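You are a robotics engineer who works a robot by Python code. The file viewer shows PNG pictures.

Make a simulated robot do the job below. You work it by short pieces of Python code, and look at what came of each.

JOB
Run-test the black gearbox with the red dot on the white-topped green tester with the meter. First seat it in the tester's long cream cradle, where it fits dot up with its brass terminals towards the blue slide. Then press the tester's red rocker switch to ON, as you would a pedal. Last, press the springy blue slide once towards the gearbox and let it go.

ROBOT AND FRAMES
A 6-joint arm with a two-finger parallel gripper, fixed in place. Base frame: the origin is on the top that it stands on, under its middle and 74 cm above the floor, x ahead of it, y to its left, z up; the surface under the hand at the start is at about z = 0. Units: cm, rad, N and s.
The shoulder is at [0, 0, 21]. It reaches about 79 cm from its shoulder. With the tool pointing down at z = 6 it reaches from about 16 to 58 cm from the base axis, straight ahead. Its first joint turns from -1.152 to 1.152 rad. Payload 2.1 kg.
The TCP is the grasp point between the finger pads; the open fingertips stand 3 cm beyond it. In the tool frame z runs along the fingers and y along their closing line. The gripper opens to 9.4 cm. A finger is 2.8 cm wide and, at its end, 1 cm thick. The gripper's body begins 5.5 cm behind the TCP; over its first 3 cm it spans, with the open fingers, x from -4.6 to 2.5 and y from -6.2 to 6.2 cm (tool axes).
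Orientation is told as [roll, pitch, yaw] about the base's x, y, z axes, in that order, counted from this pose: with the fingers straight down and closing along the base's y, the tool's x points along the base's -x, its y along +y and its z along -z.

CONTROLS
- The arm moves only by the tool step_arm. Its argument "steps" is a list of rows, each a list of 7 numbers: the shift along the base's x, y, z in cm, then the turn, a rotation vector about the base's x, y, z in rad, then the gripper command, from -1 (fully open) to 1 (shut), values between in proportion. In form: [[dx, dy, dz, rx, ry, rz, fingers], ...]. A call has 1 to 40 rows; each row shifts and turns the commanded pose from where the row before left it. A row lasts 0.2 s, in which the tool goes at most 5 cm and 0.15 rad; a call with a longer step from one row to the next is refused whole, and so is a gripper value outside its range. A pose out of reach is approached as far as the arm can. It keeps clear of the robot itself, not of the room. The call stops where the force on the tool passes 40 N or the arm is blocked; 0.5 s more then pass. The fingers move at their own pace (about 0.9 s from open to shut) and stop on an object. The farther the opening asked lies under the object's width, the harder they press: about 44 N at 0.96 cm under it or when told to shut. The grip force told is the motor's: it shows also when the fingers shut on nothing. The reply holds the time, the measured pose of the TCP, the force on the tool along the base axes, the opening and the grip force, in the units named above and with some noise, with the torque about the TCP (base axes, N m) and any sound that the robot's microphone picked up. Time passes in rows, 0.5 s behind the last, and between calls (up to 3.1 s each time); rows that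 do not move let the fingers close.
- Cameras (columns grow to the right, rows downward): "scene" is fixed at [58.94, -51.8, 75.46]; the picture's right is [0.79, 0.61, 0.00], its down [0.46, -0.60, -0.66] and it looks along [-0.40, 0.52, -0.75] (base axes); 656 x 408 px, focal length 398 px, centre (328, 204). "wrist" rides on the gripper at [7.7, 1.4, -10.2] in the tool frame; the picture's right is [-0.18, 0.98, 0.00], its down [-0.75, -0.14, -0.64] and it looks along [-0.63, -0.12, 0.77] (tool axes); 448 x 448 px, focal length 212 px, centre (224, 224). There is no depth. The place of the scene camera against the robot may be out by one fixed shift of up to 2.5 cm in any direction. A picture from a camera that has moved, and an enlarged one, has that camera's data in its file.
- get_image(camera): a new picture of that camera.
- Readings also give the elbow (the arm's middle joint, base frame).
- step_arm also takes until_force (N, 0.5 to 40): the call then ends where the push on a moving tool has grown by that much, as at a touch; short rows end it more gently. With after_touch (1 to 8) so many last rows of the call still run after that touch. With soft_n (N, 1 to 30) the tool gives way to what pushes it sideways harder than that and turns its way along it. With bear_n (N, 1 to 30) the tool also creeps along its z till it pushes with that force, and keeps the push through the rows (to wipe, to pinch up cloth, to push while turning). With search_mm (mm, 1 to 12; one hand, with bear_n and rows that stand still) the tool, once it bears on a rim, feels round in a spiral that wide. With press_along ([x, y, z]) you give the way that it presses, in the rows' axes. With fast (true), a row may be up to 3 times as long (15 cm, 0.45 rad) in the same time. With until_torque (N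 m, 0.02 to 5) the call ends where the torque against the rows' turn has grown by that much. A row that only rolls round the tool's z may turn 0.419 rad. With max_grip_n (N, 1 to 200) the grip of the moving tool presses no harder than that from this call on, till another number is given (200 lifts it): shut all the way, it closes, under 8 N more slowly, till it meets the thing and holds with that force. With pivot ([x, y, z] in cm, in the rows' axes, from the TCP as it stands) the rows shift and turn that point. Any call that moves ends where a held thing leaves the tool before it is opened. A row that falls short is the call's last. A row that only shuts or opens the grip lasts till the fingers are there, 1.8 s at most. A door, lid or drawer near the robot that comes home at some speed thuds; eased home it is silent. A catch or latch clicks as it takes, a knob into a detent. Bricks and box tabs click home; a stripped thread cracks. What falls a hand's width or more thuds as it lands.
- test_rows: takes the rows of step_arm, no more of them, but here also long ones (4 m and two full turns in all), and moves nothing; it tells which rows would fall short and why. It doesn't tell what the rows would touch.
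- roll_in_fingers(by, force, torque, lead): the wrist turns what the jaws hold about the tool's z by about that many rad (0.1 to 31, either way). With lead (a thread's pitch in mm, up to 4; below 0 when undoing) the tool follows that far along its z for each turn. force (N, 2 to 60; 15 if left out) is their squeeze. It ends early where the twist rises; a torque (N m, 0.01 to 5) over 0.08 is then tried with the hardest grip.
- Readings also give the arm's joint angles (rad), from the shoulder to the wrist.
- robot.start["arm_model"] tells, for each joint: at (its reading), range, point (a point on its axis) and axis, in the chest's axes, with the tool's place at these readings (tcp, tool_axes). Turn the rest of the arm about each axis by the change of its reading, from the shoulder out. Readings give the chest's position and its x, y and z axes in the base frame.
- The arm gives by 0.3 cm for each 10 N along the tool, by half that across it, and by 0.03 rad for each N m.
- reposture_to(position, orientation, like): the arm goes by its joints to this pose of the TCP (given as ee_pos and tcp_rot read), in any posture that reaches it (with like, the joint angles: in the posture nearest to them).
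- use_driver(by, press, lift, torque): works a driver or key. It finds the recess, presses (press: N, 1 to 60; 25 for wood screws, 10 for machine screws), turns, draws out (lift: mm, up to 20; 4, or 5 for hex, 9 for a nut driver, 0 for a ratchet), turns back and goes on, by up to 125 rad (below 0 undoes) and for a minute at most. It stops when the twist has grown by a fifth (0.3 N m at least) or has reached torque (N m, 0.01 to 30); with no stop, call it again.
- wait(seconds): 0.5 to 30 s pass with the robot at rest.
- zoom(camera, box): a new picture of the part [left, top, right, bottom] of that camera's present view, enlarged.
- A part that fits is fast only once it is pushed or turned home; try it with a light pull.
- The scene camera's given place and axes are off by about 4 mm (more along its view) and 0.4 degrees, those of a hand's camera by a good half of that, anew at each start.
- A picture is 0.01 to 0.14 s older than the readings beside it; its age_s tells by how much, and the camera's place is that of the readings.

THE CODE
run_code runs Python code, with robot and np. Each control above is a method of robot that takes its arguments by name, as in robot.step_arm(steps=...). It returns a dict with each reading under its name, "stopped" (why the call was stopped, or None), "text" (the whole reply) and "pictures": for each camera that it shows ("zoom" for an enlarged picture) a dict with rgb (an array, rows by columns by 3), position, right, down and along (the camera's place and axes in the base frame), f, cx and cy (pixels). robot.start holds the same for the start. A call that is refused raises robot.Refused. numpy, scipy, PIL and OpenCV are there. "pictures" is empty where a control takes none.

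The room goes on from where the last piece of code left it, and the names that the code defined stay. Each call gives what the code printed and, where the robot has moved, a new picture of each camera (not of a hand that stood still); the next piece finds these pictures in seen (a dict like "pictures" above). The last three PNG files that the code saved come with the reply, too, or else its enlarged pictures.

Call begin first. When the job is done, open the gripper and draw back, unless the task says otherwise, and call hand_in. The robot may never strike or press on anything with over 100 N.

Request:
begin()

```text
The code runs in /workdir/runs/start0.
time: 0.0
ee_pos: [30.61, 2.5, 28.25]
tcp_rot: [0.002, 0.001, 0.002]
contact_force: [-0.2, -0.3, 0.5]
wrist_torque: [-0.04, 0.01, 0.0]
gripper_width: 9.38
finger_force: 0.1
joint angles: [-0.079, -0.168, 0.0, 1.478, 0.0, 1.571, 0.077]
elbow: [-4.14, -0.21, 45.57]
chest position: [0.02, -0.14, 20.96]
chest axes: [[1.0, 0.0, 0.0], [0.0, 1.0, 0.0], [0.0, 0.0, 1.0]]
at 0 s; pictures: scene, wrist
```

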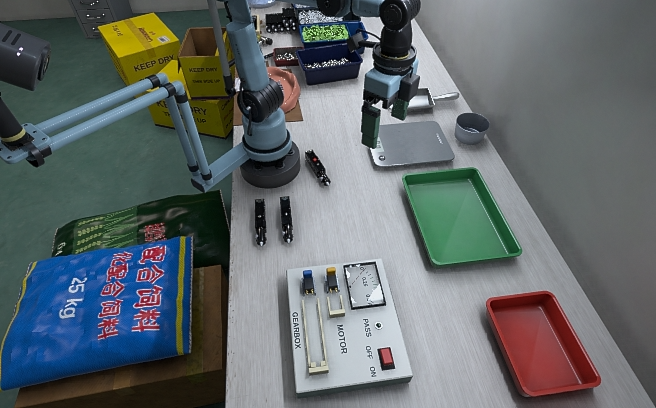

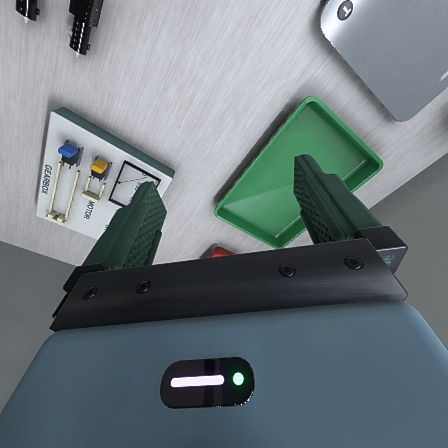

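```python
from PIL import Image
print(robot.start.keys())
print(robot.start["arm_model"])
for k,p in robot.start["pictures"].items():
    print(k,{a:b for a,b in p.items() if a!='rgb'})
z1=robot.zoom(camera="scene",box=[240,130,360,260])
Image.fromarray(z1["pictures"]["zoom"]["rgb"]).save("a.png")
z2=robot.zoom(camera="scene",box=[270,250,430,405])
Image.fromarray(z2["pictures"]["zoom"]["rgb"]).save("b.png")
z3=robot.zoom(camera="wrist",box=[20,90,190,260])
Image.fromarray(z3["pictures"]["zoom"]["rgb"]).save("c.png")
print(z1["text"])
```

```text
dict_keys(['stopped', 'text', 'time', 'ee_pos', 'tcp_rot', 'contact_force', 'wrist_torque', 'gripper_width', 'finger_force', 'joint angles', 'elbow', 'chest position', 'chest axes', 'pictures', 'arm_model'])
{'at': [-0.07802, -0.16808, 0.0, 1.47742, 0.00035, 1.56992, 0.07714], 'range': [[-1.11701, 1.11701], [-0.90757, 1.46608], [0.0, 0.0], [0.48869, 2.9147], [-2.86234, 2.86234], [-2.00713, 2.00713], [-3.00197, 3.00197]], 'point': [[0.0, 0.0, -11.0], [0.0, 0.0, 0.0], [-1.25, -0.1, 7.4], [-4.17, -0.33, 24.65], [20.65, 1.62, 26.98], [30.62, 2.4, 26.98], [30.62, 2.4, 20.88]], 'axis': [[0.0, 0.0, -1.0], [0.0, 0.0, 0.0], [0.0, 0.0, 0.0], [0.0, 0.0, 0.0], [0.997, 0.078, 0.0], [-0.078, 0.997, 0.0004], [0.0008, 0.0005, -1.0]], 'slides': [False, False, False, False, False, False, False], 'tcp': [30.63, 2.4, 7.38], 'tool_axes': [[-1.0, -0.001, -0.0008], [-0.001, 1.0, 0.0005], [0.0008, 0.0005, -1.0]]}
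scene {'position': array([ 58.94, -51.8 ,  75.46]), 'right': array([0.7926, 0.6097, 0.    ]), 'down': array([ 0.4593, -0.597 , -0.6578]), 'along': array([-0.4011,  0.5214, -0.7532]), 'f': 398.2, 'cx': 328.0, 'cy': 204.0, 'age_s': 0.039}
wrist {'position': array([23.03,  3.83, 38.64]), 'right': array([1.828e-01, 9.832e-01, 9.000e-04]), 'down': array([ 0.7526, -0.1405,  0.6434]), 'along': array([ 0.6326, -0.1169, -0.7655]), 'f': 211.5, 'cx': 224.0, 'cy': 224.0, 'age_s': 0.041}
3.14 times; it has an f, cx and cy of its own
at 0 s; pictures: a.png, b.png, c.png
```

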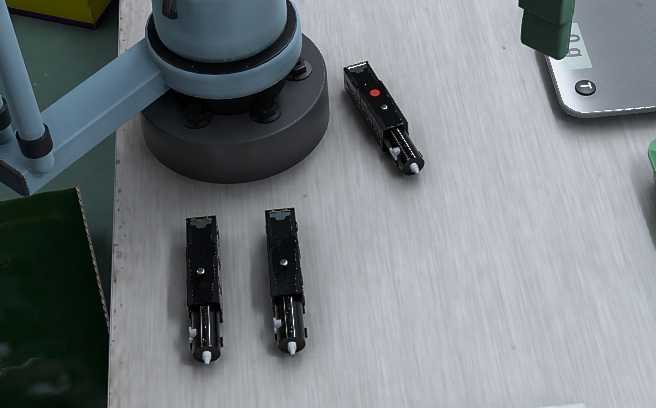

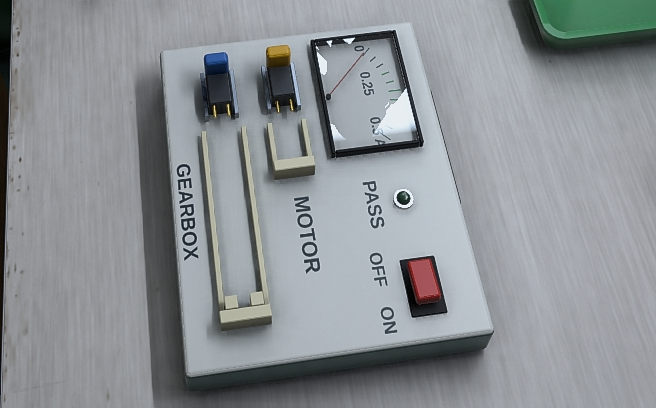

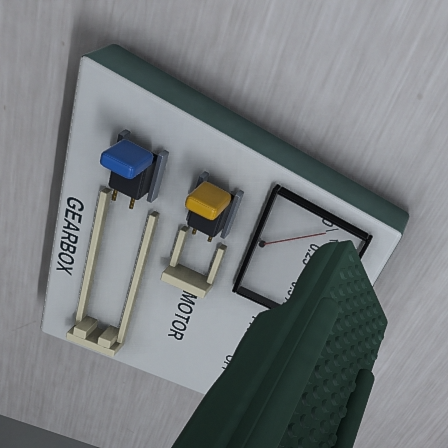

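```python
def ray(p,u,v):
    d=np.array(p['along'])+(u-p['cx'])/p['f']*np.array(p['right'])+(v-p['cy'])/p['f']*np.array(p['down'])
    return np.array(p['position'],float),d/np.linalg.norm(d)
def hit(p,u,v,z):
    o,d=ray(p,u,v); return o+d*(z-o[2])/d[2]
def proj(p,X):
    d=np.array(X)-np.array(p['position'])
    return np.array([p['cx']+p['f']*d@p['right']/(d@p['along']),p['cy']+p['f']*d@p['down']/(d@p['along'])])
def tri(obs):
    A=np.zeros((3,3));b=np.zeros(3)
    for p,u,v in obs:
        o,d=ray(p,u,v);M=np.eye(3)-np.outer(d,d);A+=M;b+=M@o
    X=np.linalg.solve(A,b)
    return X,[np.round(proj(p,X)-[u,v],1) for p,u,v in obs]
np.set_printoptions(precision=2,suppress=True)
P1=z1["pictures"]["zoom"];P2=z2["pictures"]["zoom"];P3=z3["pictures"]["zoom"]
print(hit(P1,375,93,2),hit(P1,356,66,2),hit(P1,415,170,1))
print(hit(P1,200,220,2),hit(P1,207,357,1))
print(tri([(P2,216,60),(P3,125,157)]))
print(tri([(P2,278,52),(P3,207,200)]))
print(tri([(P2,161,52),(P3,82,56)]))
print(tri([(P2,412,24),(P3,408,232)]))
print(tri([(P2,328,96),(P3,262,243)]))
print(tri([(P2,221,322),(P3,66,333)]))
z=robot.zoom(camera="scene",box=[295,142,341,192]);Image.fromarray(z["pictures"]["zoom"]["rgb"]).save("a.png")
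z=robot.zoom(camera="scene",box=[245,190,305,252]);Image.fromarray(z["pictures"]["zoom"]["rgb"]).save("b.png")
z=robot.zoom(camera="wrist",box=[10,0,110,70]);Image.fromarray(z["pictures"]["zoom"]["rgb"]).save("c.png")
```

```text
[7.28 9.56 2.  ] [ 3.75 11.27  2.  ] [15.07  5.11  1.  ]
[  5.58 -10.3    2.  ] [ 14.59 -19.08   1.  ]
(array([ 30.39, -21.35,   7.22]), [array([-0., -0.]), array([-0.1, -0.1])])
(array([ 33.63, -18.07,   7.36]), [array([-1.2, -0.2]), array([1.4, 1. ])])
(array([ 25.48, -22.21,   4.56]), [array([1. , 0.3]), array([-1.8, -1.3])])
(array([39.38, -8.  ,  4.3 ]), [array([-2.6,  0.2]), array([2.4, 2. ])])
(array([ 38.01, -17.73,   5.01]), [array([-2.6, -0.2]), array([2.5, 1.8])])
(array([ 42.15, -35.61,   5.52]), [array([-4. , -0.7]), array([3.7, 1.9])])
at 0 s; pictures: a.png, b.png, c.png
```

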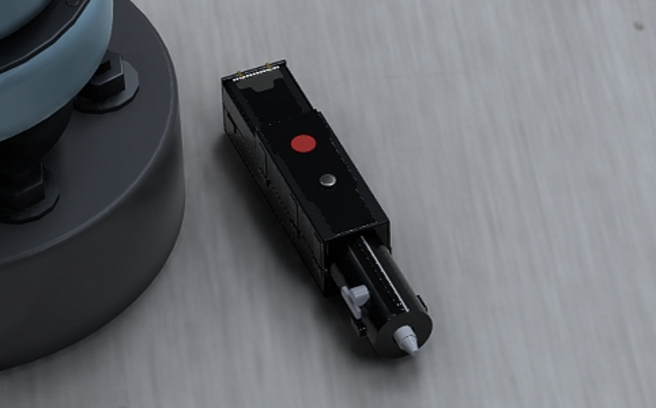

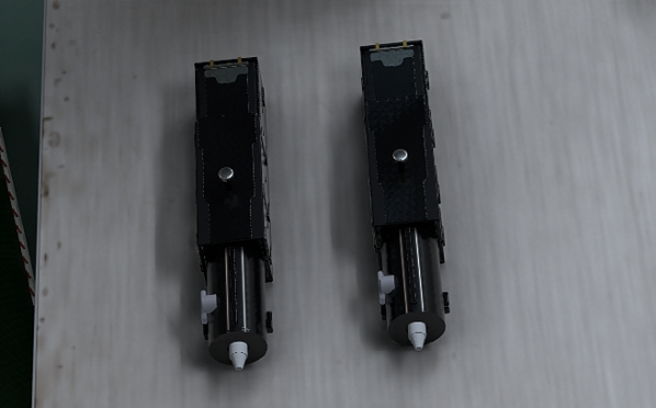

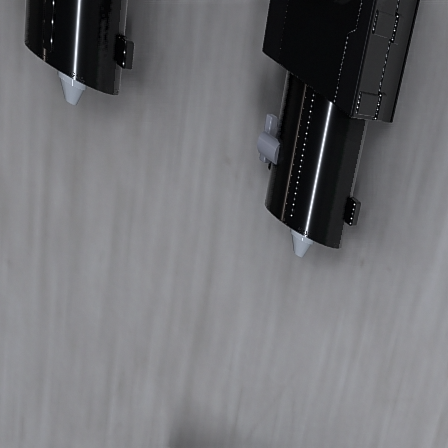

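```python
from scipy.spatial.transform import Rotation as Rot
R0=np.diag([-1.,1,-1])
last=robot.start
grip=-1.0
def RR(rpy): return Rot.from_euler('xyz',rpy)
def rows_to(pos,rot,g=None,step=3.0,astep=0.12,frm=None,nmin=1):
    g=grip if g is None else g
    p0,r0=(np.array(last['ee_pos']),RR(last['tcp_rot'])) if frm is None else frm
    r1=rot if isinstance(rot,Rot) else RR(rot)
    d=np.array(pos,float)-p0; rv=(r1*r0.inv()).as_rotvec()
    n=int(max(nmin,np.ceil(np.linalg.norm(d)/step),np.ceil(np.linalg.norm(rv)/astep)))
    return [[*(d/n),*(rv/n),g] for _ in range(n)]
def show(r):
    print({k:r.get(k) for k in ['stopped','ee_pos','tcp_rot','contact_force','wrist_torque','gripper_width','finger_force','joint angles']})
def do(rows,**kw):
    global last
    rows=[[float(x) for x in r] for r in rows]
    last=robot.step_arm(steps=rows,**kw); print(last['text'].replace('\n',' | ')); return last
def go(pos,rot,g=None,step=3.0,astep=0.12,**kw):
    global grip
    if g is not None: grip=g
    return do(rows_to(pos,rot,grip,step,astep),**kw)
def test(poses):
    frm=(np.array(last['ee_pos']),RR(last['tcp_rot']));rows=[]
    for p,r in poses:
        r=r if isinstance(r,Rot) else RR(r)
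        rows+=[[float(x) for x in q] for q in rows_to(p,r,frm=frm,step=1000,astep=100)];frm=(np.array(p,float),r)
    return robot.test_rows(steps=rows)['text']
for p in [(9,8,3),(11,7.3,3),(12.5,6.5,3),(14,5.8,3),(14,5.8,8),(14,5.8,15),(16,6,20)]:
    print(p,test([((20,10,15),(0,0,-0.5)),(p,(0,0,-0.5))]))
print(test([((20,9,20),(0,0,1.5)),((20,9,20),(0,0,2.9))]))
```

```text
(9, 8, 3) would fall short: row 2 (row 2: the arm would meet the robot's body; short by 5.0 cm and 0.0 rad; no clear posture reaches the last pose from here)
(11, 7.3, 3) would fall short: row 2 (row 2: the arm would meet the robot's body; short by 3.9 cm and 0.0 rad; no clear posture reaches the last pose from here)
(12.5, 6.5, 3) would fall short: row 2 (row 2: the arm would meet the robot's body; short by 3.3 cm and 0.0 rad; no clear posture reaches the last pose from here; it does with the tool turned by [-0.227, 0.122, 0.0] rad about the base axes)
(14, 5.8, 3) would fall short: row 2 (row 2: the arm would meet the robot's body; short by 2.4 cm and 0.0 rad; no clear posture reaches the last pose from here; it does with the tool turned by [-0.227, 0.122, 0.0] rad about the base axes)
(14, 5.8, 8) every row is in reach
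(14, 5.8, 15) every row is in reach
(16, 6, 20) every row is in reach
every row is in reach
at 0 s; pictures: scene, wrist
```

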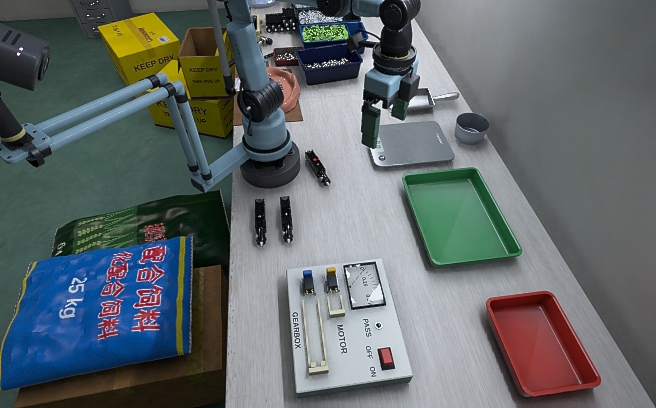

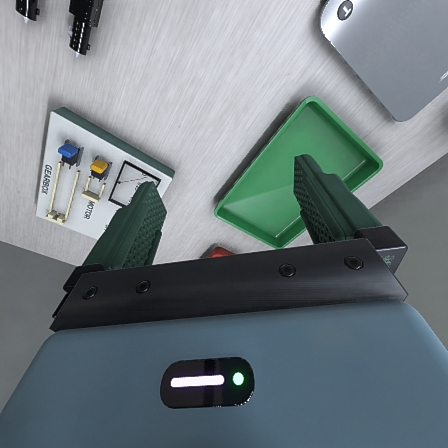

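```python
S0=robot.start['pictures']
print(test([((22,6,20),(0,0,1.3)),((20,5,17),(0,0,2.6))]))
go((22,6,20),(0,0,1.3));go((20,5,17),(0,0,2.6))
W1=robot.get_image(camera='wrist')['pictures']['wrist']
print({a:b for a,b in W1.items() if a!='rgb'})
def zoomat(cam,X,half,name,p=None):
    p=robot.get_image(camera=cam)['pictures'][cam]
    u,v=proj(p,X);H,W=p['rgb'].shape[:2]
    hw=half*W/H
    u=np.clip(u,hw,W-hw);v=np.clip(v,half,H-half)
    z=robot.zoom(camera=cam,box=[int(round(u-hw)),int(round(v-half)),int(round(u+hw)),int(round(v+half))])['pictures']['zoom']
    Image.fromarray(z['rgb']).save(name);return z
Z1=zoomat('wrist',(9.5,8,2),60,'a.png')
```

```text
every row is in reach
time: 2.8 | ee_pos: [22.01, 5.82, 19.97] | tcp_rot: [0.0, -0.003, 1.3] | contact_force: [0.3, 1.7, -1.1] | wrist_torque: [0.01, 0.02, -0.04] | gripper_width: 9.38 | finger_force: 0.1 | joint angles: [-0.26, -0.506, 0.0, 1.7, 0.003, 1.569, -1.04] | elbow: [-11.62, -3.45, 42.95] | joints allow a turn about the tool's z of: [4.014, -1.92] | chest position: [0.02, -0.14, 20.96] | chest axes: [[1.0, 0.0, 0.0], [0.0, 1.0, 0.0], [0.0, 0.0, 1.0]]
time: 5.4 | ee_pos: [20.01, 5.12, 17.15] | tcp_rot: [-0.002, 0.002, 2.598] | contact_force: [-0.8, -0.7, -0.9] | wrist_torque: [0.0, -0.02, -0.03] | gripper_width: 9.38 | finger_force: 0.0 | joint angles: [-0.25, -0.59, 0.0, 1.775, 0.002, 1.566, -2.349] | elbow: [-13.46, -3.23, 41.79] | joints allow a turn about the tool's z of: [5.236, -0.524] | chest position: [0.02, -0.14, 20.96] | chest axes: [[1.0, 0.0, 0.0], [0.0, 1.0, 0.0], [0.0, 0.0, 1.0]]
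{'position': array([25.84, -0.09, 27.47]), 'right': array([-0.67, -0.75, -0.  ]), 'down': array([-0.57,  0.51,  0.64]), 'along': array([-0.48,  0.43, -0.77]), 'f': 211.5, 'cx': 224.0, 'cy': 224.0, 'age_s': 0.029}
at 5 s; pictures: scene, wrist, a.png
```

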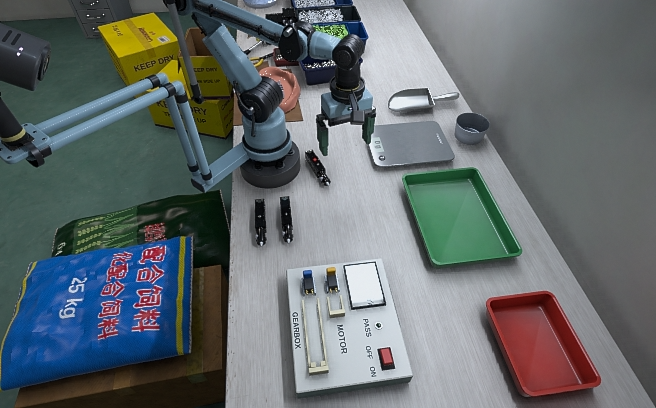

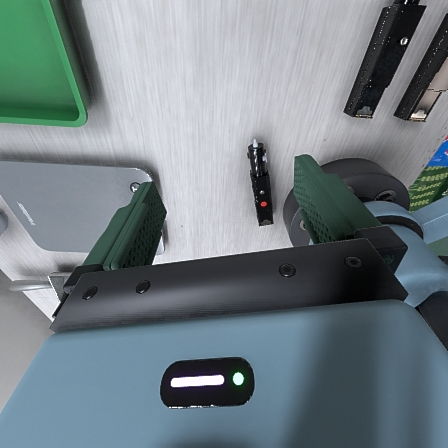

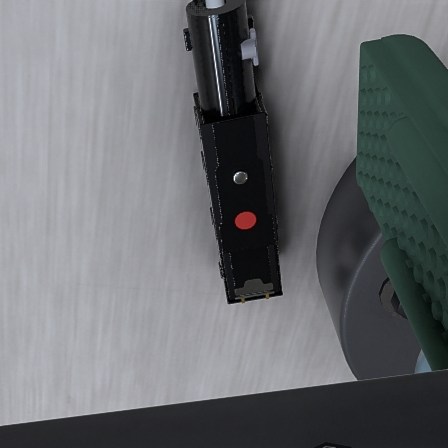

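```python
print(hit(Z1,245,220,3))
def zoomat(cam,X,half,name):
    p=robot.get_image(camera=cam)['pictures'][cam]
    u,v=proj(p,X);H,W=p['rgb'].shape[:2]
    hw=half*W/H
    u=np.clip(u,hw,W-hw);v=np.clip(v,half,H-half)
    z=robot.zoom(camera=cam,box=[int(round(u-hw)),int(round(v-half)),int(round(u+hw)),int(round(v+half))])['pictures']['zoom']
    im=Image.fromarray(z['rgb']);im=im.resize((im.width*2,im.height*2),Image.BICUBIC)
    z=dict(z);z['rgb']=np.array(im);z['f']*=2;z['cx']*=2;z['cy']*=2
    a=(255*(z['rgb']/255.)**0.7).astype('uint8')
    Image.fromarray(a).save(name);return z
Z1b=zoomat('wrist',hit(W1,259,182,2),55,'a.png')
print(test([((16,11,13),(0,0,1.6))]))
go((16,11,13),(0,0,1.6))
Z2=zoomat('wrist',(9.5,7,2),85,'b.png')
```

```text
[9.68 7.   3.  ]
every row is in reach
time: 7.6 | ee_pos: [15.98, 10.89, 12.92] | tcp_rot: [-0.001, -0.003, 1.596] | contact_force: [1.2, 0.1, 0.1] | wrist_torque: [-0.01, 0.03, -0.02] | gripper_width: 9.38 | finger_force: 0.1 | joint angles: [-0.6, -0.59, 0.0, 1.948, 0.0, 1.569, -0.997] | elbow: [-11.28, -7.96, 41.9] | joints allow a turn about the tool's z of: [4.014, -1.92] | chest position: [0.02, -0.14, 20.96] | chest axes: [[1.0, 0.0, 0.0], [0.0, 1.0, 0.0], [0.0, 0.0, 1.0]]
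at 8 s; pictures: scene, wrist, a.png, b.png
```

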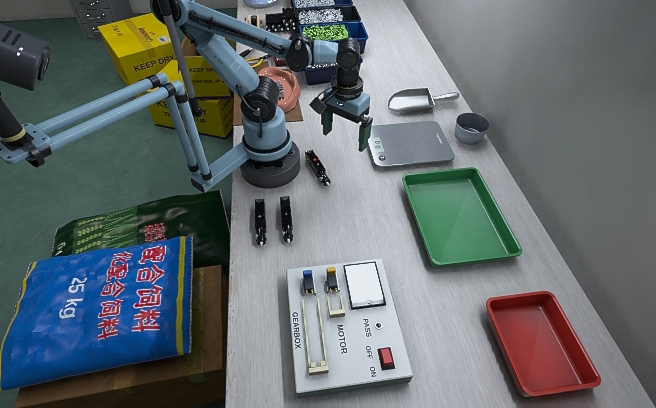

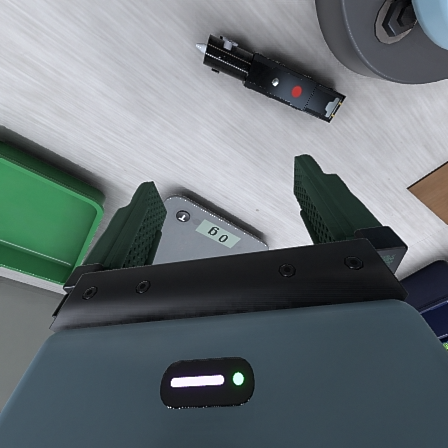

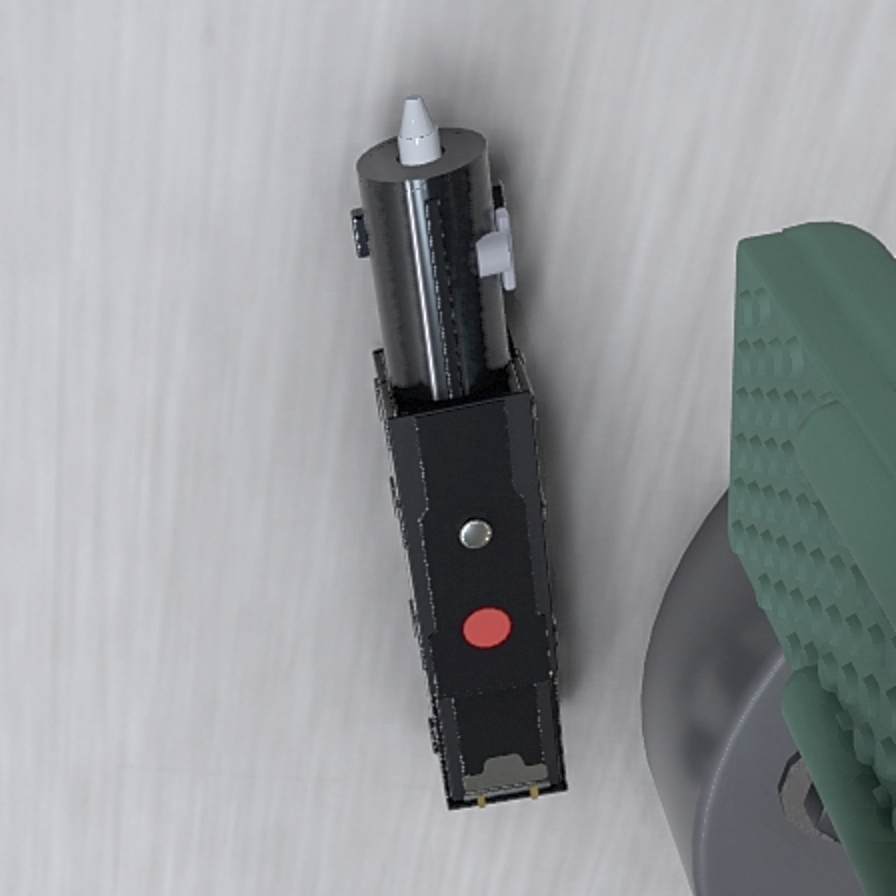

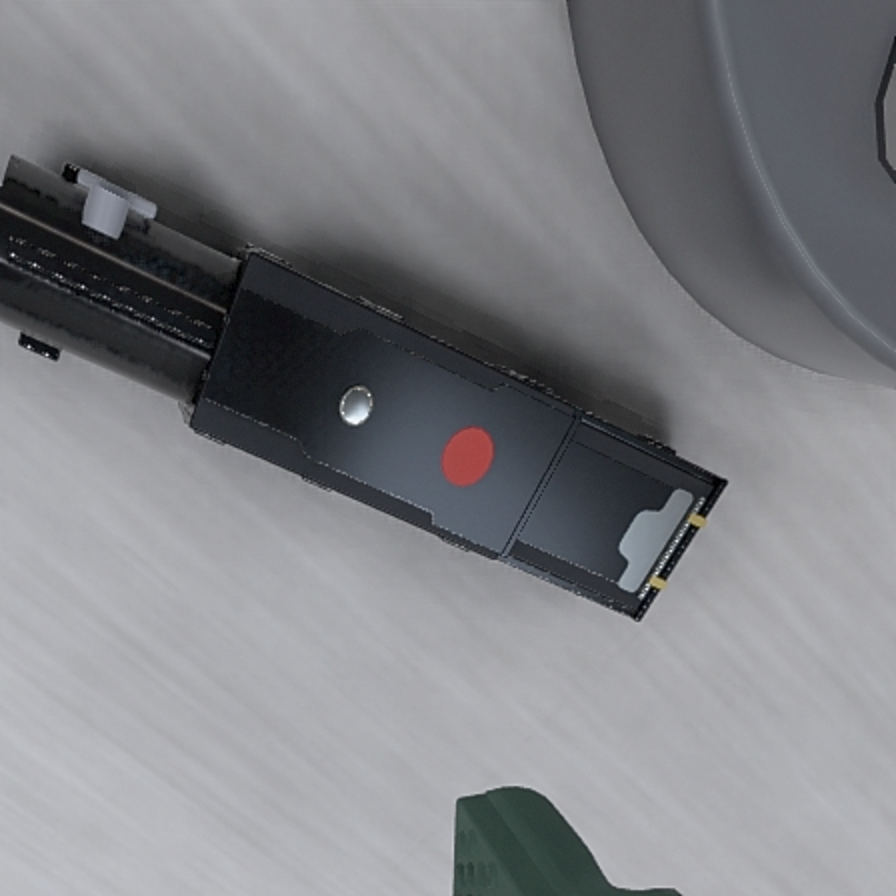

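```python
W2=seen['wrist']
pts={'dot':((487,627),(468,457)),'pin':((476,534),(356,405)),'t1':((535,793),(698,521)),'t2':((482,802),(658,582)),
'c1':((531,392),(251,252)),'c2':((390,418),(193,427)),'c3':((567,790),(727,481)),'c4':((449,808),(639,620)),'m1':((553,682),(580,413)),'m2':((440,698),(503,558))}
G={}
for k,(a,b) in pts.items():
    X,e=tri([(Z1b,*a),(Z2,*b)]);G[k]=X;print(k,X,e)
X,e=tri([(Z1b,414,97),(W2,196,45)]);G['tip']=X;print('tip',X,e)
print(proj(P1,G['dot']),'seen at 375,93')
Z2b=zoomat('wrist',(14.5,3.5,2),60,'a.png')
go((22,5,20),(0,0,0.8))
go((35,-22,20),(0,0,-0.87))
T1=zoomat('wrist',(36,-27,5),100,'b.png')
```

```text
dot [9.26 7.13 2.39] [array([ 1.4, -0.7]), array([-0.5,  2. ])]
pin [11.07  6.12  2.61] [array([ 2.1, -1. ]), array([-0.6,  2.8])]
t1 [5.35 8.71 2.2 ] [array([ 1. , -0.5]), array([-0.5,  1.3])]
t2 [5.88 9.57 2.25] [array([ 1.4, -0.8]), array([-0.6,  2. ])]
c1 [12.53  4.01  2.43] [array([ 1.8, -0.8]), array([-0.4,  2.6])]
c2 [13.56  6.03  2.22] [array([ 0.5, -0.3]), array([-0.1,  0.7])]
c3 [4.98 8.21 2.17] [array([ 1.8, -0.8]), array([-0.9,  2.6])]
c4 [ 6.03 10.21  2.06] [array([ 1.3, -0.8]), array([-0.5,  1.7])]
m1 [7.66 6.81 2.66] [array([ 4.1, -1.7]), array([-1.8,  5.8])]
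m2 [8.61 8.66 2.49] [array([-0.3,  0.1]), array([ 0.1, -0.4])]
tip [17.06  2.81  1.23] [array([ 1.9, -1. ]), array([-0. ,  0.5])]
[375.12 114.66] seen at 375,93
time: 9.5 | ee_pos: [21.92, 5.12, 20.25] | tcp_rot: [0.003, 0.006, 0.802] | contact_force: [0.3, 0.2, -1.2] | wrist_torque: [0.02, -0.01, -0.02] | gripper_width: 9.38 | finger_force: 0.1 | joint angles: [-0.227, -0.508, 0.0, 1.695, 0.0, 1.576, -0.576] | elbow: [-11.55, -2.93, 43.09] | joints allow a turn about the tool's z of: [3.491, -2.443] | chest position: [0.02, -0.14, 20.96] | chest axes: [[1.0, 0.0, 0.0], [0.0, 1.0, 0.0], [0.0, 0.0, 1.0]]
time: 12.7 | ee_pos: [35.16, -21.9, 19.89] | tcp_rot: [-0.001, 0.001, -0.868] | contact_force: [-0.1, -0.1, -0.1] | wrist_torque: [0.01, 0.02, 0.01] | gripper_width: 9.38 | finger_force: 0.0 | joint angles: [0.56, 0.286, 0.0, 1.791, 0.0, 1.571, 0.307] | elbow: [5.71, -3.62, 44.95] | joints allow a turn about the tool's z of: [2.618, -3.316] | chest position: [0.02, -0.14, 20.96] | chest axes: [[1.0, 0.0, 0.0], [0.0, 1.0, 0.0], [0.0, 0.0, 1.0]]
at 13 s; pictures: scene, wrist, a.png, b.png
```

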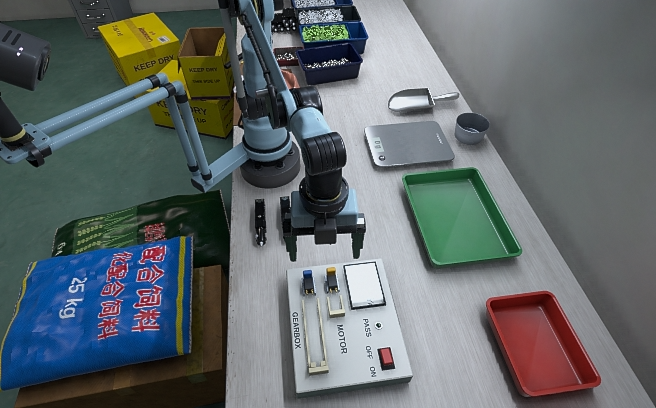

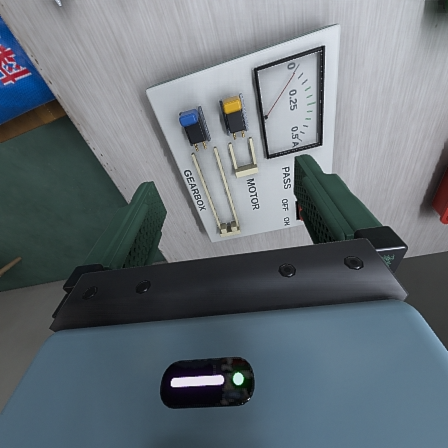

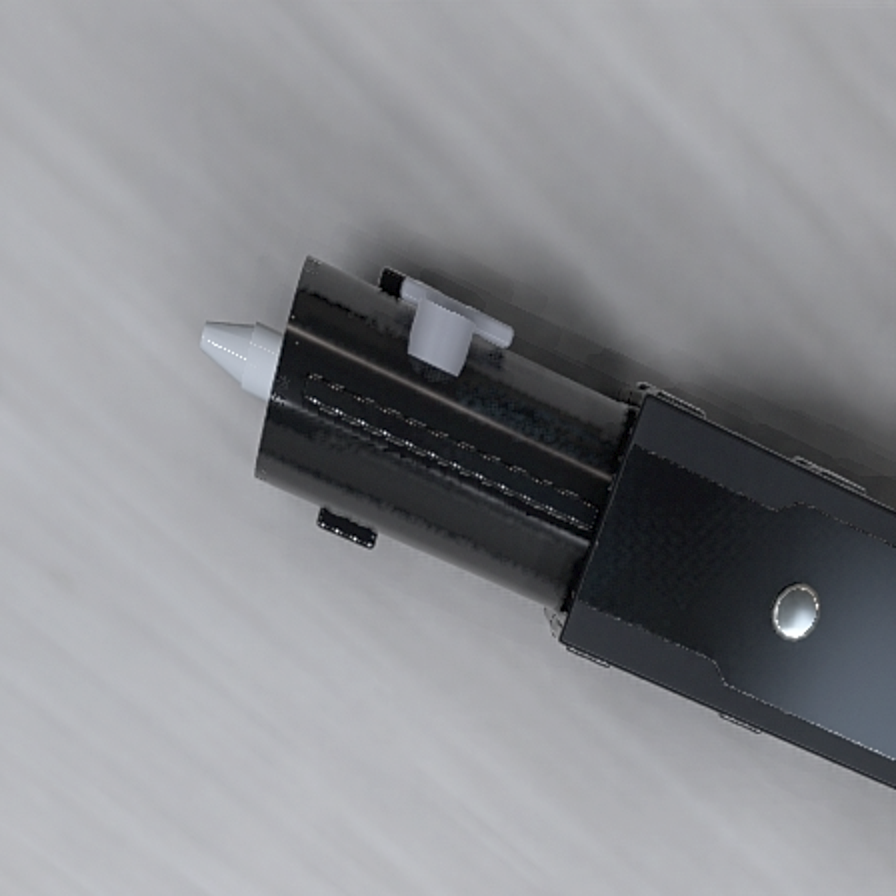

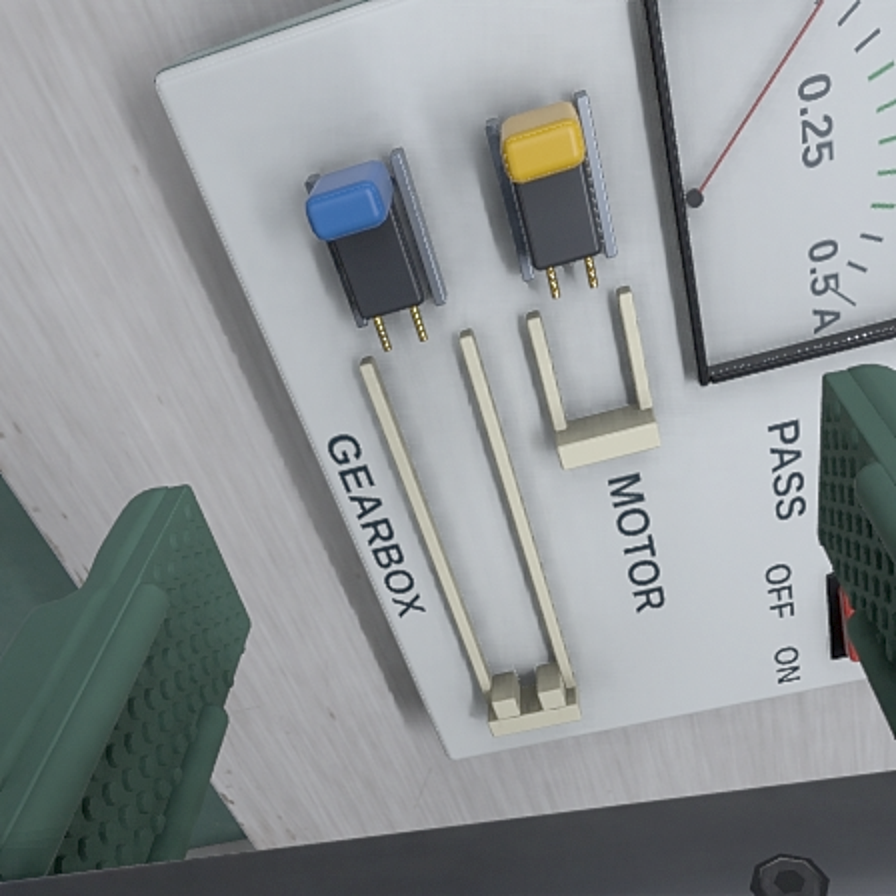

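```python
go((43,-34,14),(0,0,-0.87))
T2=zoomat('wrist',(38,-30,4.5),100,'a.png')
go((38,-26,15),(0,0,0.7))
T3=zoomat('wrist',(36.5,-28.5,4.5),130,'b.png')
```

```text
time: 14.5 | ee_pos: [42.9, -34.14, 13.96] | tcp_rot: [0.0, 0.002, -0.866] | contact_force: [-0.3, -0.2, 0.0] | wrist_torque: [-0.03, 0.0, -0.02] | gripper_width: 9.38 | finger_force: 0.1 | joint angles: [0.674, 0.925, 0.0, 1.665, 0.0, 1.573, 0.192] | elbow: [15.73, -12.32, 36.29] | joints allow a turn about the tool's z of: [2.793, -3.142] | chest position: [0.02, -0.14, 20.96] | chest axes: [[1.0, 0.0, 0.0], [0.0, 1.0, 0.0], [0.0, 0.0, 1.0]]
time: 17.7 | ee_pos: [38.22, -26.2, 14.95] | tcp_rot: [-0.003, -0.007, 0.699] | contact_force: [-0.3, 0.0, -0.2] | wrist_torque: [0.0, 0.01, 0.03] | gripper_width: 9.38 | finger_force: 0.1 | joint angles: [0.602, 0.522, 0.0, 1.904, 0.005, 1.566, -1.3] | elbow: [10.67, -7.19, 42.9] | joints allow a turn about the tool's z of: [4.189, -1.571] | chest position: [0.02, -0.14, 20.96] | chest axes: [[1.0, 0.0, 0.0], [0.0, 1.0, 0.0], [0.0, 0.0, 1.0]]
at 18 s; pictures: scene, wrist, a.png, b.png
```

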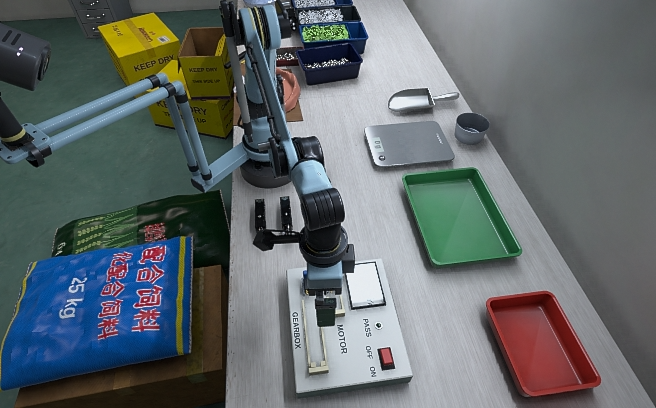

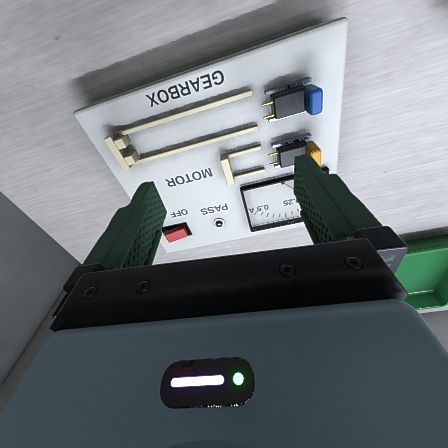

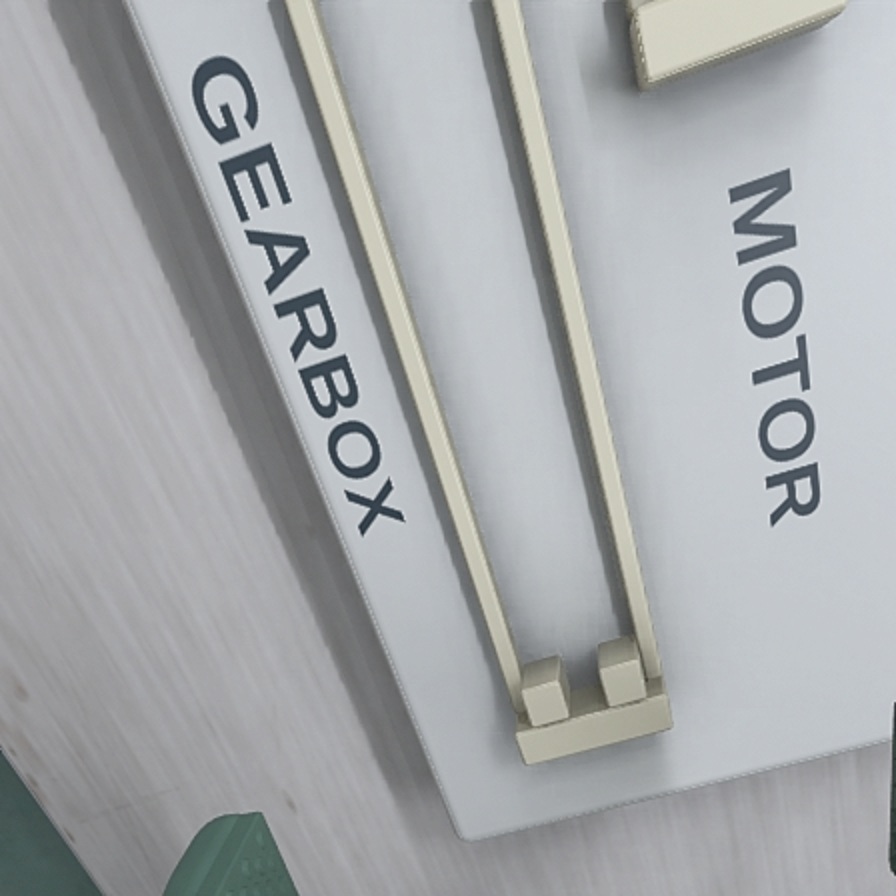

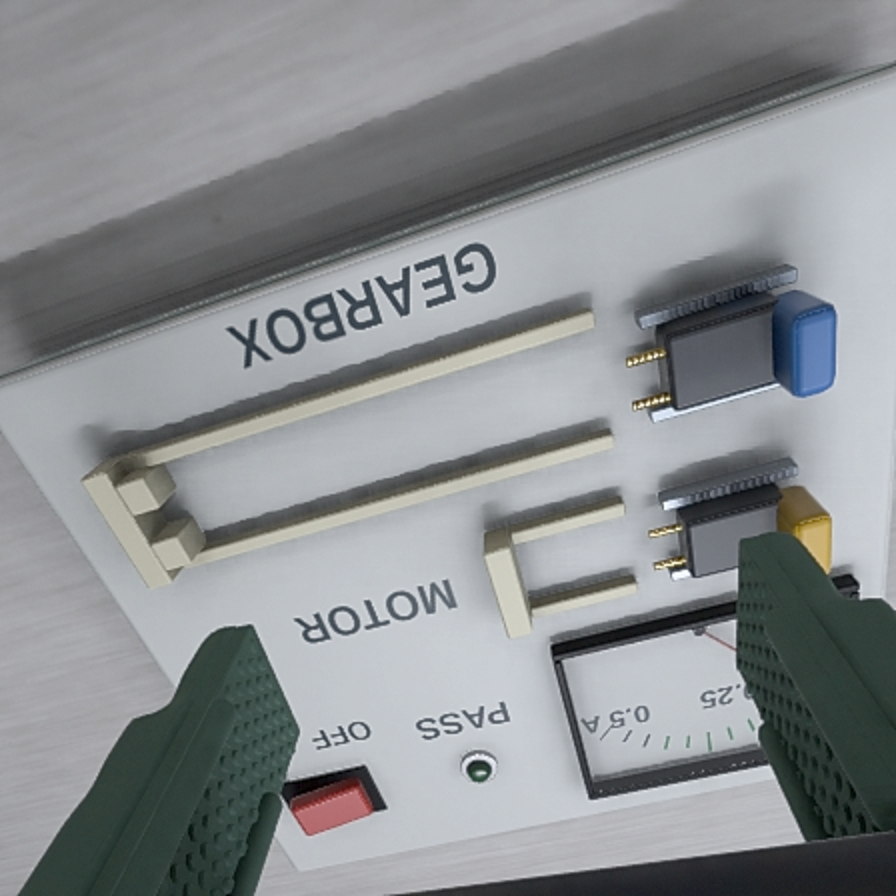

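```python
Q={'barL':[(T1,493,737),(T2,526,766),(T3,83,480)],'barR':[(T1,580,720),(T2,673,727),(T3,153,588)],
'railL':[(T1,367,367),(T3,592,320)],'railR':[(T1,467,337),(T3,611,441)],
'pinL':[(T1,388,351),(T3,627,362)],'pinR':[(T1,424,342),(T3,633,406)],'piv':[(T1,695,198),(T3,699,630)],
'pLnl':[(T2,523,688),(T3,147,481)],'pLnr':[(T2,560,679),(T3,161,506)],'pLfl':[(T2,533,727),(T3,118,489)],
'pRnl':[(T2,603,674),(T3,178,538)],'pRnr':[(T2,639,666),(T3,192,562)],
'blue':[(T1,346,209),(T3,812,351)],'X':[(T1,410,604),(T2,382,509),(T3,250,346)],'MO':[(T1,633,515),(T2,769,297),(T3,409,603)],
'mbarL':[(T1,565,469),(T2,649,80),(T3,485,555)]}
C={}
for k,o in Q.items():
    X,e=tri(o);C[k]=X;print(k,X,e)
ax=(C['barL']+C['barR'])/2-(C['railL']+C['railR'])/2;print(ax,np.arctan2(ax[1],ax[0]))
go((50,-24,15),(0,0,0.7))
T4=zoomat('wrist',(48,-26,4.5),50,'a.png')
go((50,-28,14),(0,0,-0.87))
T5=zoomat('wrist',(48,-26,4.5),50,'b.png')
```

```text
barL [ 42.8  -36.33   5.  ] [array([ 1.5, -0.8]), array([-3.7,  3.7]), array([2.5, 0.7])]
barR [ 45.07 -33.94   5.09] [array([ 1.8, -1.3]), array([-5.7,  4.1]), array([2. , 1.7])]
railL [ 33.04 -26.32   4.02] [array([-0.9, -0.6]), array([-0.8,  1.3])]
railR [ 35.16 -24.21   3.88] [array([-0.2, -0.2]), array([-0.3,  0.3])]
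pinL [ 33.29 -25.23   4.98] [array([-1.1, -0.8]), array([-1. ,  1.4])]
pinR [ 34.02 -24.52   5.01] [array([-1.2, -0.8]), array([-1. ,  1.4])]
piv [ 38.6  -18.21   3.74] [array([0.1, 0. ]), array([-0., -0.])]
pLnl [ 42.   -34.81   4.89] [array([-0.8,  4.5]), array([3.6, 0.2])]
pLnr [ 42.63 -34.36   4.65] [array([-1. ,  5.3]), array([4.2, 0.2])]
pLfl [ 42.58 -35.44   4.95] [array([-0.8,  4.2]), array([3.6, 0.1])]
pRnl [ 43.35 -33.76   4.66] [array([-0.6,  3. ]), array([2.2, 0. ])]
pRnr [ 43.93 -33.24   4.61] [array([-0.5,  2.3]), array([1.6, 0. ])]
blue [ 30.91 -22.08   6.49] [array([-1.1, -0.7]), array([-1. ,  1.3])]
X [ 37.96 -33.6    3.28] [array([ 1.9, -0.8]), array([-4.3,  6.2]), array([3.8, 1.1])]
MO [ 42.69 -26.85   3.28] [array([ 0.7, -0.6]), array([-3.8,  4. ]), array([1.3, 1.2])]
mbarL [ 39.31 -25.78   5.08] [array([ 0.4, -1.2]), array([-5.6, 10.5]), array([2.8, 2.5])]
[ 9.84 -9.87  1.09] -0.786764167625797
time: 19.0 | ee_pos: [49.99, -23.9, 14.97] | tcp_rot: [0.008, 0.001, 0.697] | contact_force: [0.3, -1.0, -0.1] | wrist_torque: [0.03, -0.02, 0.0] | gripper_width: 9.38 | finger_force: 0.0 | joint angles: [0.447, 0.962, 0.0, 1.6, 0.002, 1.578, -1.143] | elbow: [18.25, -9.12, 35.51] | joints allow a turn about the tool's z of: [4.014, -1.745] | chest position: [0.02, -0.14, 20.96] | chest axes: [[1.0, 0.0, 0.0], [0.0, 1.0, 0.0], [0.0, 0.0, 1.0]]
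time: 22.2 | ee_pos: [49.84, -27.97, 13.92] | tcp_rot: [-0.003, 0.003, -0.867] | contact_force: [0.0, -1.8, 0.3] | wrist_torque: [0.02, 0.01, 0.01] | gripper_width: 9.38 | finger_force: 0.1 | joint angles: [0.51, 1.094, 0.0, 1.525, -0.002, 1.576, 0.358] | elbow: [19.44, -11.16, 32.25] | joints allow a turn about the tool's z of: [2.618, -3.316] | chest position: [0.02, -0.14, 20.96] | chest axes: [[1.0, 0.0, 0.0], [0.0, 1.0, 0.0], [0.0, 0.0, 1.0]]
at 22 s; pictures: scene, wrist, a.png, b.png
```

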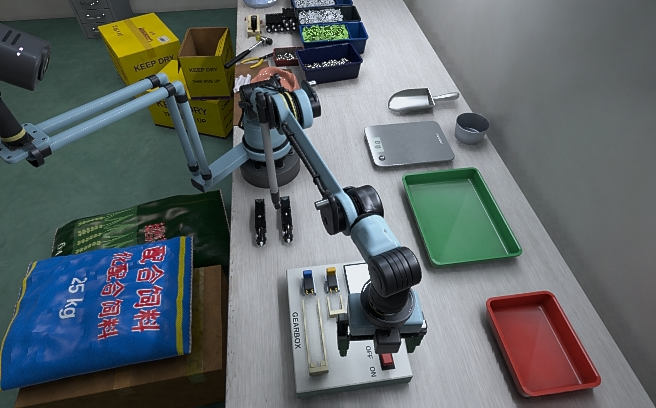

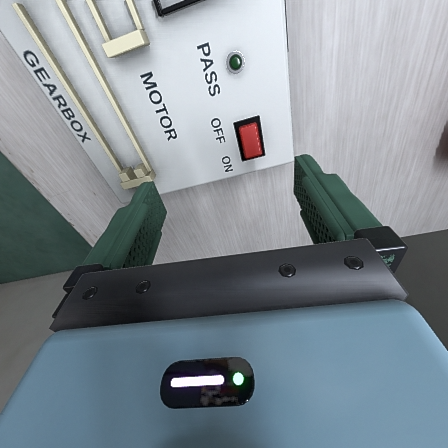

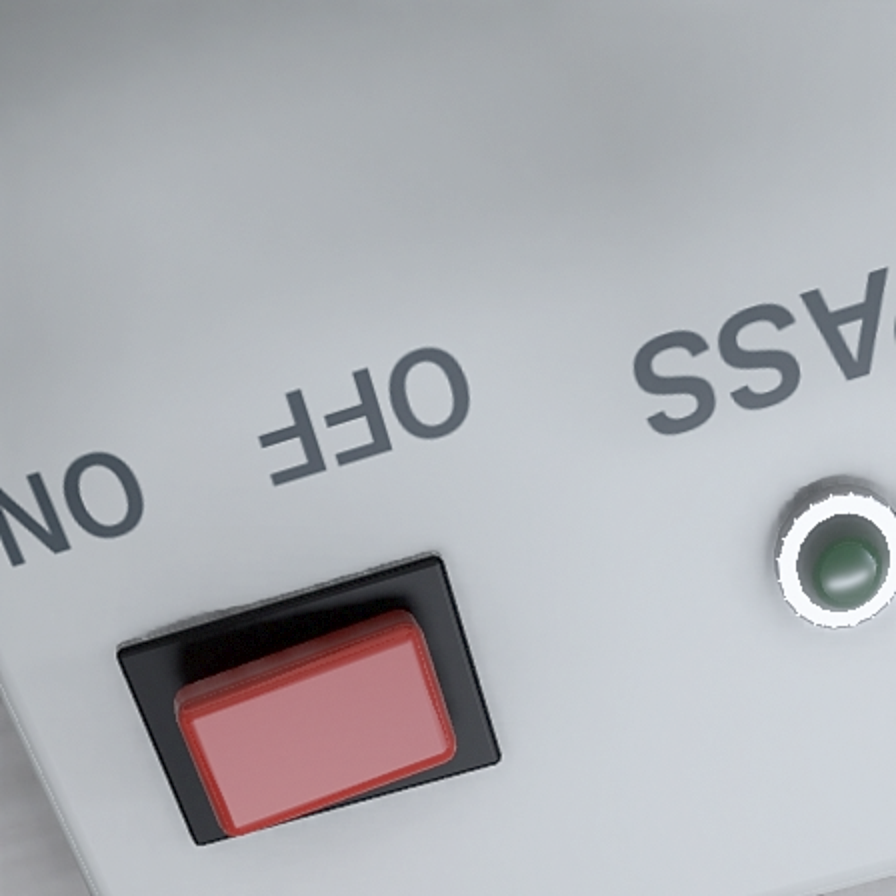

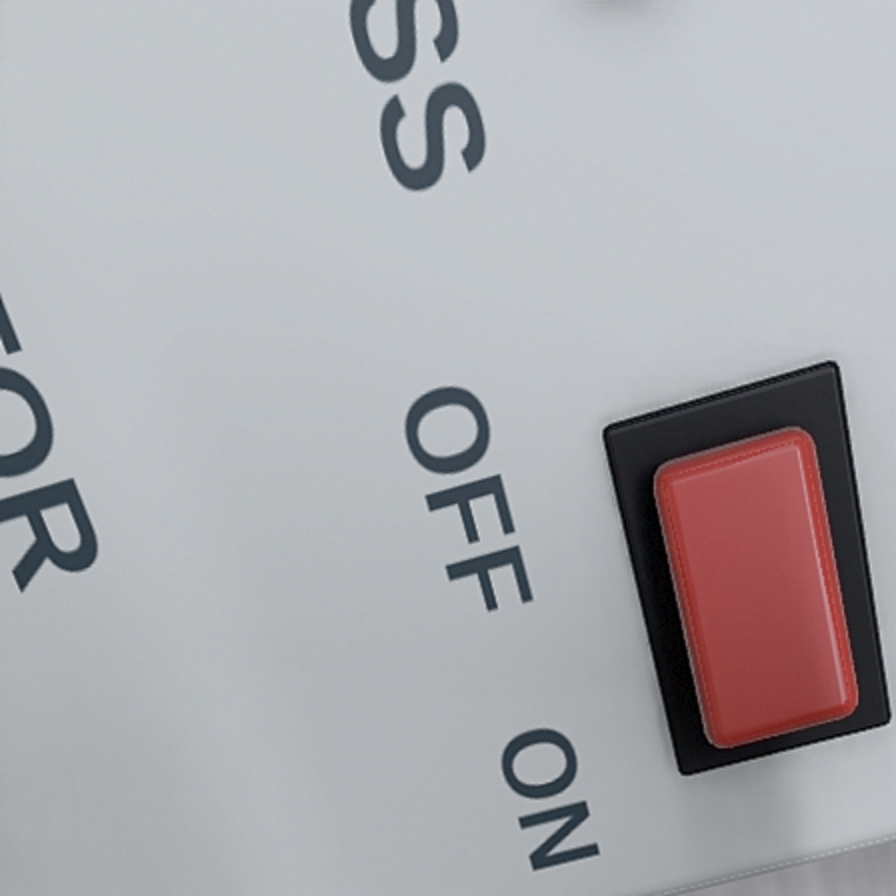

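```python
from scipy.optimize import least_squares
Q.update({'f1':[(T4,441,554),(T5,605,429),(T3,367,766)],'f2':[(T4,501,762),(T5,835,363),(T3,387,809)],'f3':[(T4,197,844),(T5,890,720)],'f4':[(T4,118,655),(T5,681,774)],
'r1':[(T4,414,628),(T5,668,476)],'r2':[(T4,446,745),(T5,799,441)],'r3':[(T4,236,827),(T5,845,703)],'r4':[(T4,190,720),(T5,720,735)],
'Ooff':[(T4,430,393),(T5,447,430),(T1,778,577),(T3,361,730)],'Oon':[(T4,103,495),(T5,539,762),(T1,786,657)]})
for k,(a,b) in pts.items(): Q['g_'+k]=[(Z1b,*a),(Z2,*b)]
for k in ['f1','f2','f3','f4','r1','r2','r3','r4','Ooff','Oon']:
    X,e=tri(Q[k]);C[k]=X;print(k,X,e)
def corr(p,x):
    M=np.array([p['right'],p['down'],p['along']]).T
    q=dict(p);q['position']=np.array(p['position'])+M@x[:3]
    M2=M@Rot.from_rotvec(x[3:6]).as_matrix()
    q['right'],q['down'],q['along']=M2.T
    return q
views=[T1,T2,T3,T4,T5,Z1b,Z2]
def vid(p): return [i for i,v in enumerate(views) if v is p][0]
def tri2(obs):
    A=np.zeros((3,3));b=np.zeros(3)
    for p,u,v in obs:
        o,d=ray(p,u,v);M=np.eye(3)-np.outer(d,d);A+=M;b+=M@o
    X=np.linalg.solve(A,b)
    return X,np.concatenate([(proj(p,X)-[u,v])/2.0 for p,u,v in obs])
def cams(x): return [corr(v,x[:6]+x[6+6*i:12+6*i]) for i,v in enumerate(views)]
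def res(x):
    cs=cams(x);r=[]
    for k,o in Q.items(): r+=list(tri2([(cs[vid(p)],u,v) for p,u,v in o])[1])
    r+=list(x[:3]/0.25)+list(x[3:6]/0.004)
    r+=list((x[6:].reshape(-1,6)/[.05,.05,.05,.002,.002,.002]).ravel())
    return np.array(r)
s=least_squares(res,np.zeros(6+6*len(views)),loss='soft_l1',x_scale=np.tile([.1,.1,.1,.002,.002,.002],len(views)+1))
XC=s.x[:6];print(XC[:3],XC[3:]*1000,s.cost)
cs=cams(s.x)
for k,o in Q.items():
    C[k]=tri2([(cs[vid(p)],u,v) for p,u,v in o])[0];print(k,C[k])
```

```text
f1 [ 49.32 -25.42   3.69] [array([ 4.1, 16.9]), array([-9.7, 16.2]), array([ 2.7, -2.6])]
f2 [ 51.02 -23.78   3.68] [array([ 1.5, 12.3]), array([-9.3, 19.5]), array([ 3.9, -2.2])]
f3 [ 54.03 -26.5    2.68] [array([ 0., -0.]), array([0.2, 0.2])]
f4 [ 52.22 -28.21   2.88] [array([ 0.8, -0.9]), array([0.9, 1.1])]
r1 [ 50.2  -25.39   3.21] [array([-1.3,  1.4]), array([-1. , -1.5])]
r2 [ 51.22 -24.44   3.17] [array([-0.4,  0.4]), array([-0.2, -0.3])]
r3 [ 53.   -26.26   3.98] [array([-0.5,  0.6]), array([-0.3, -0.5])]
r4 [ 52.01 -27.21   4.1 ] [array([ 1.3, -1.3]), array([1.3, 1.7])]
Ooff [ 47.97 -26.25   3.67] [array([ 4.4, 18.2]), array([-6.9, 20. ]), array([-3. , -2.4]), array([ 2.3, -0.1])]
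Oon [ 50.55 -28.83   3.56] [array([ 8.3, 15. ]), array([-5.5, 13.1]), array([-2.4, -2.7])]
[-0.07  0.17  0.12] [-0.87  1.6  -1.91] 14.989900570068862
barL [ 42.76 -36.18   5.47]
barR [ 44.99 -33.85   5.53]
railL [ 33.17 -26.35   4.46]
railR [ 35.24 -24.27   4.31]
pinL [ 33.41 -25.28   5.39]
pinR [ 34.12 -24.58   5.42]
piv [ 38.61 -18.36   4.13]
pLnl [ 41.9  -34.67   5.56]
pLnr [ 42.51 -34.22   5.33]
pLfl [ 42.46 -35.27   5.62]
pRnl [ 43.2  -33.64   5.36]
pRnr [ 43.76 -33.13   5.31]
blue [ 31.06 -22.19   6.86]
X [ 38.03 -33.56   3.72]
MO [ 42.67 -26.92   3.65]
mbarL [ 39.33 -25.88   5.41]
f1 [ 49.36 -25.47   4.08]
f2 [ 51.02 -23.85   4.08]
f3 [ 53.67 -26.47   4.01]
f4 [ 51.97 -28.09   4.19]
r1 [ 50.05 -25.44   4.51]
r2 [ 51.02 -24.53   4.47]
r3 [ 52.7  -26.25   5.22]
r4 [ 51.77 -27.15   5.33]
Ooff [ 48.03 -26.29   3.97]
Oon [ 50.58 -28.84   3.96]
g_dot [9.51 7.17 3.03]
g_pin [11.26  6.19  3.2 ]
g_t1 [5.75 8.67 2.92]
g_t2 [6.26 9.51 2.97]
g_c1 [12.68  4.15  2.98]
g_c2 [13.68  6.12  2.79]
g_c3 [5.4  8.18 2.89]
g_c4 [ 6.41 10.13  2.79]
g_m1 [7.96 6.85 3.3 ]
g_m2 [8.89 8.65 3.15]
at 22 s; pictures: none, as the robot has not moved
```

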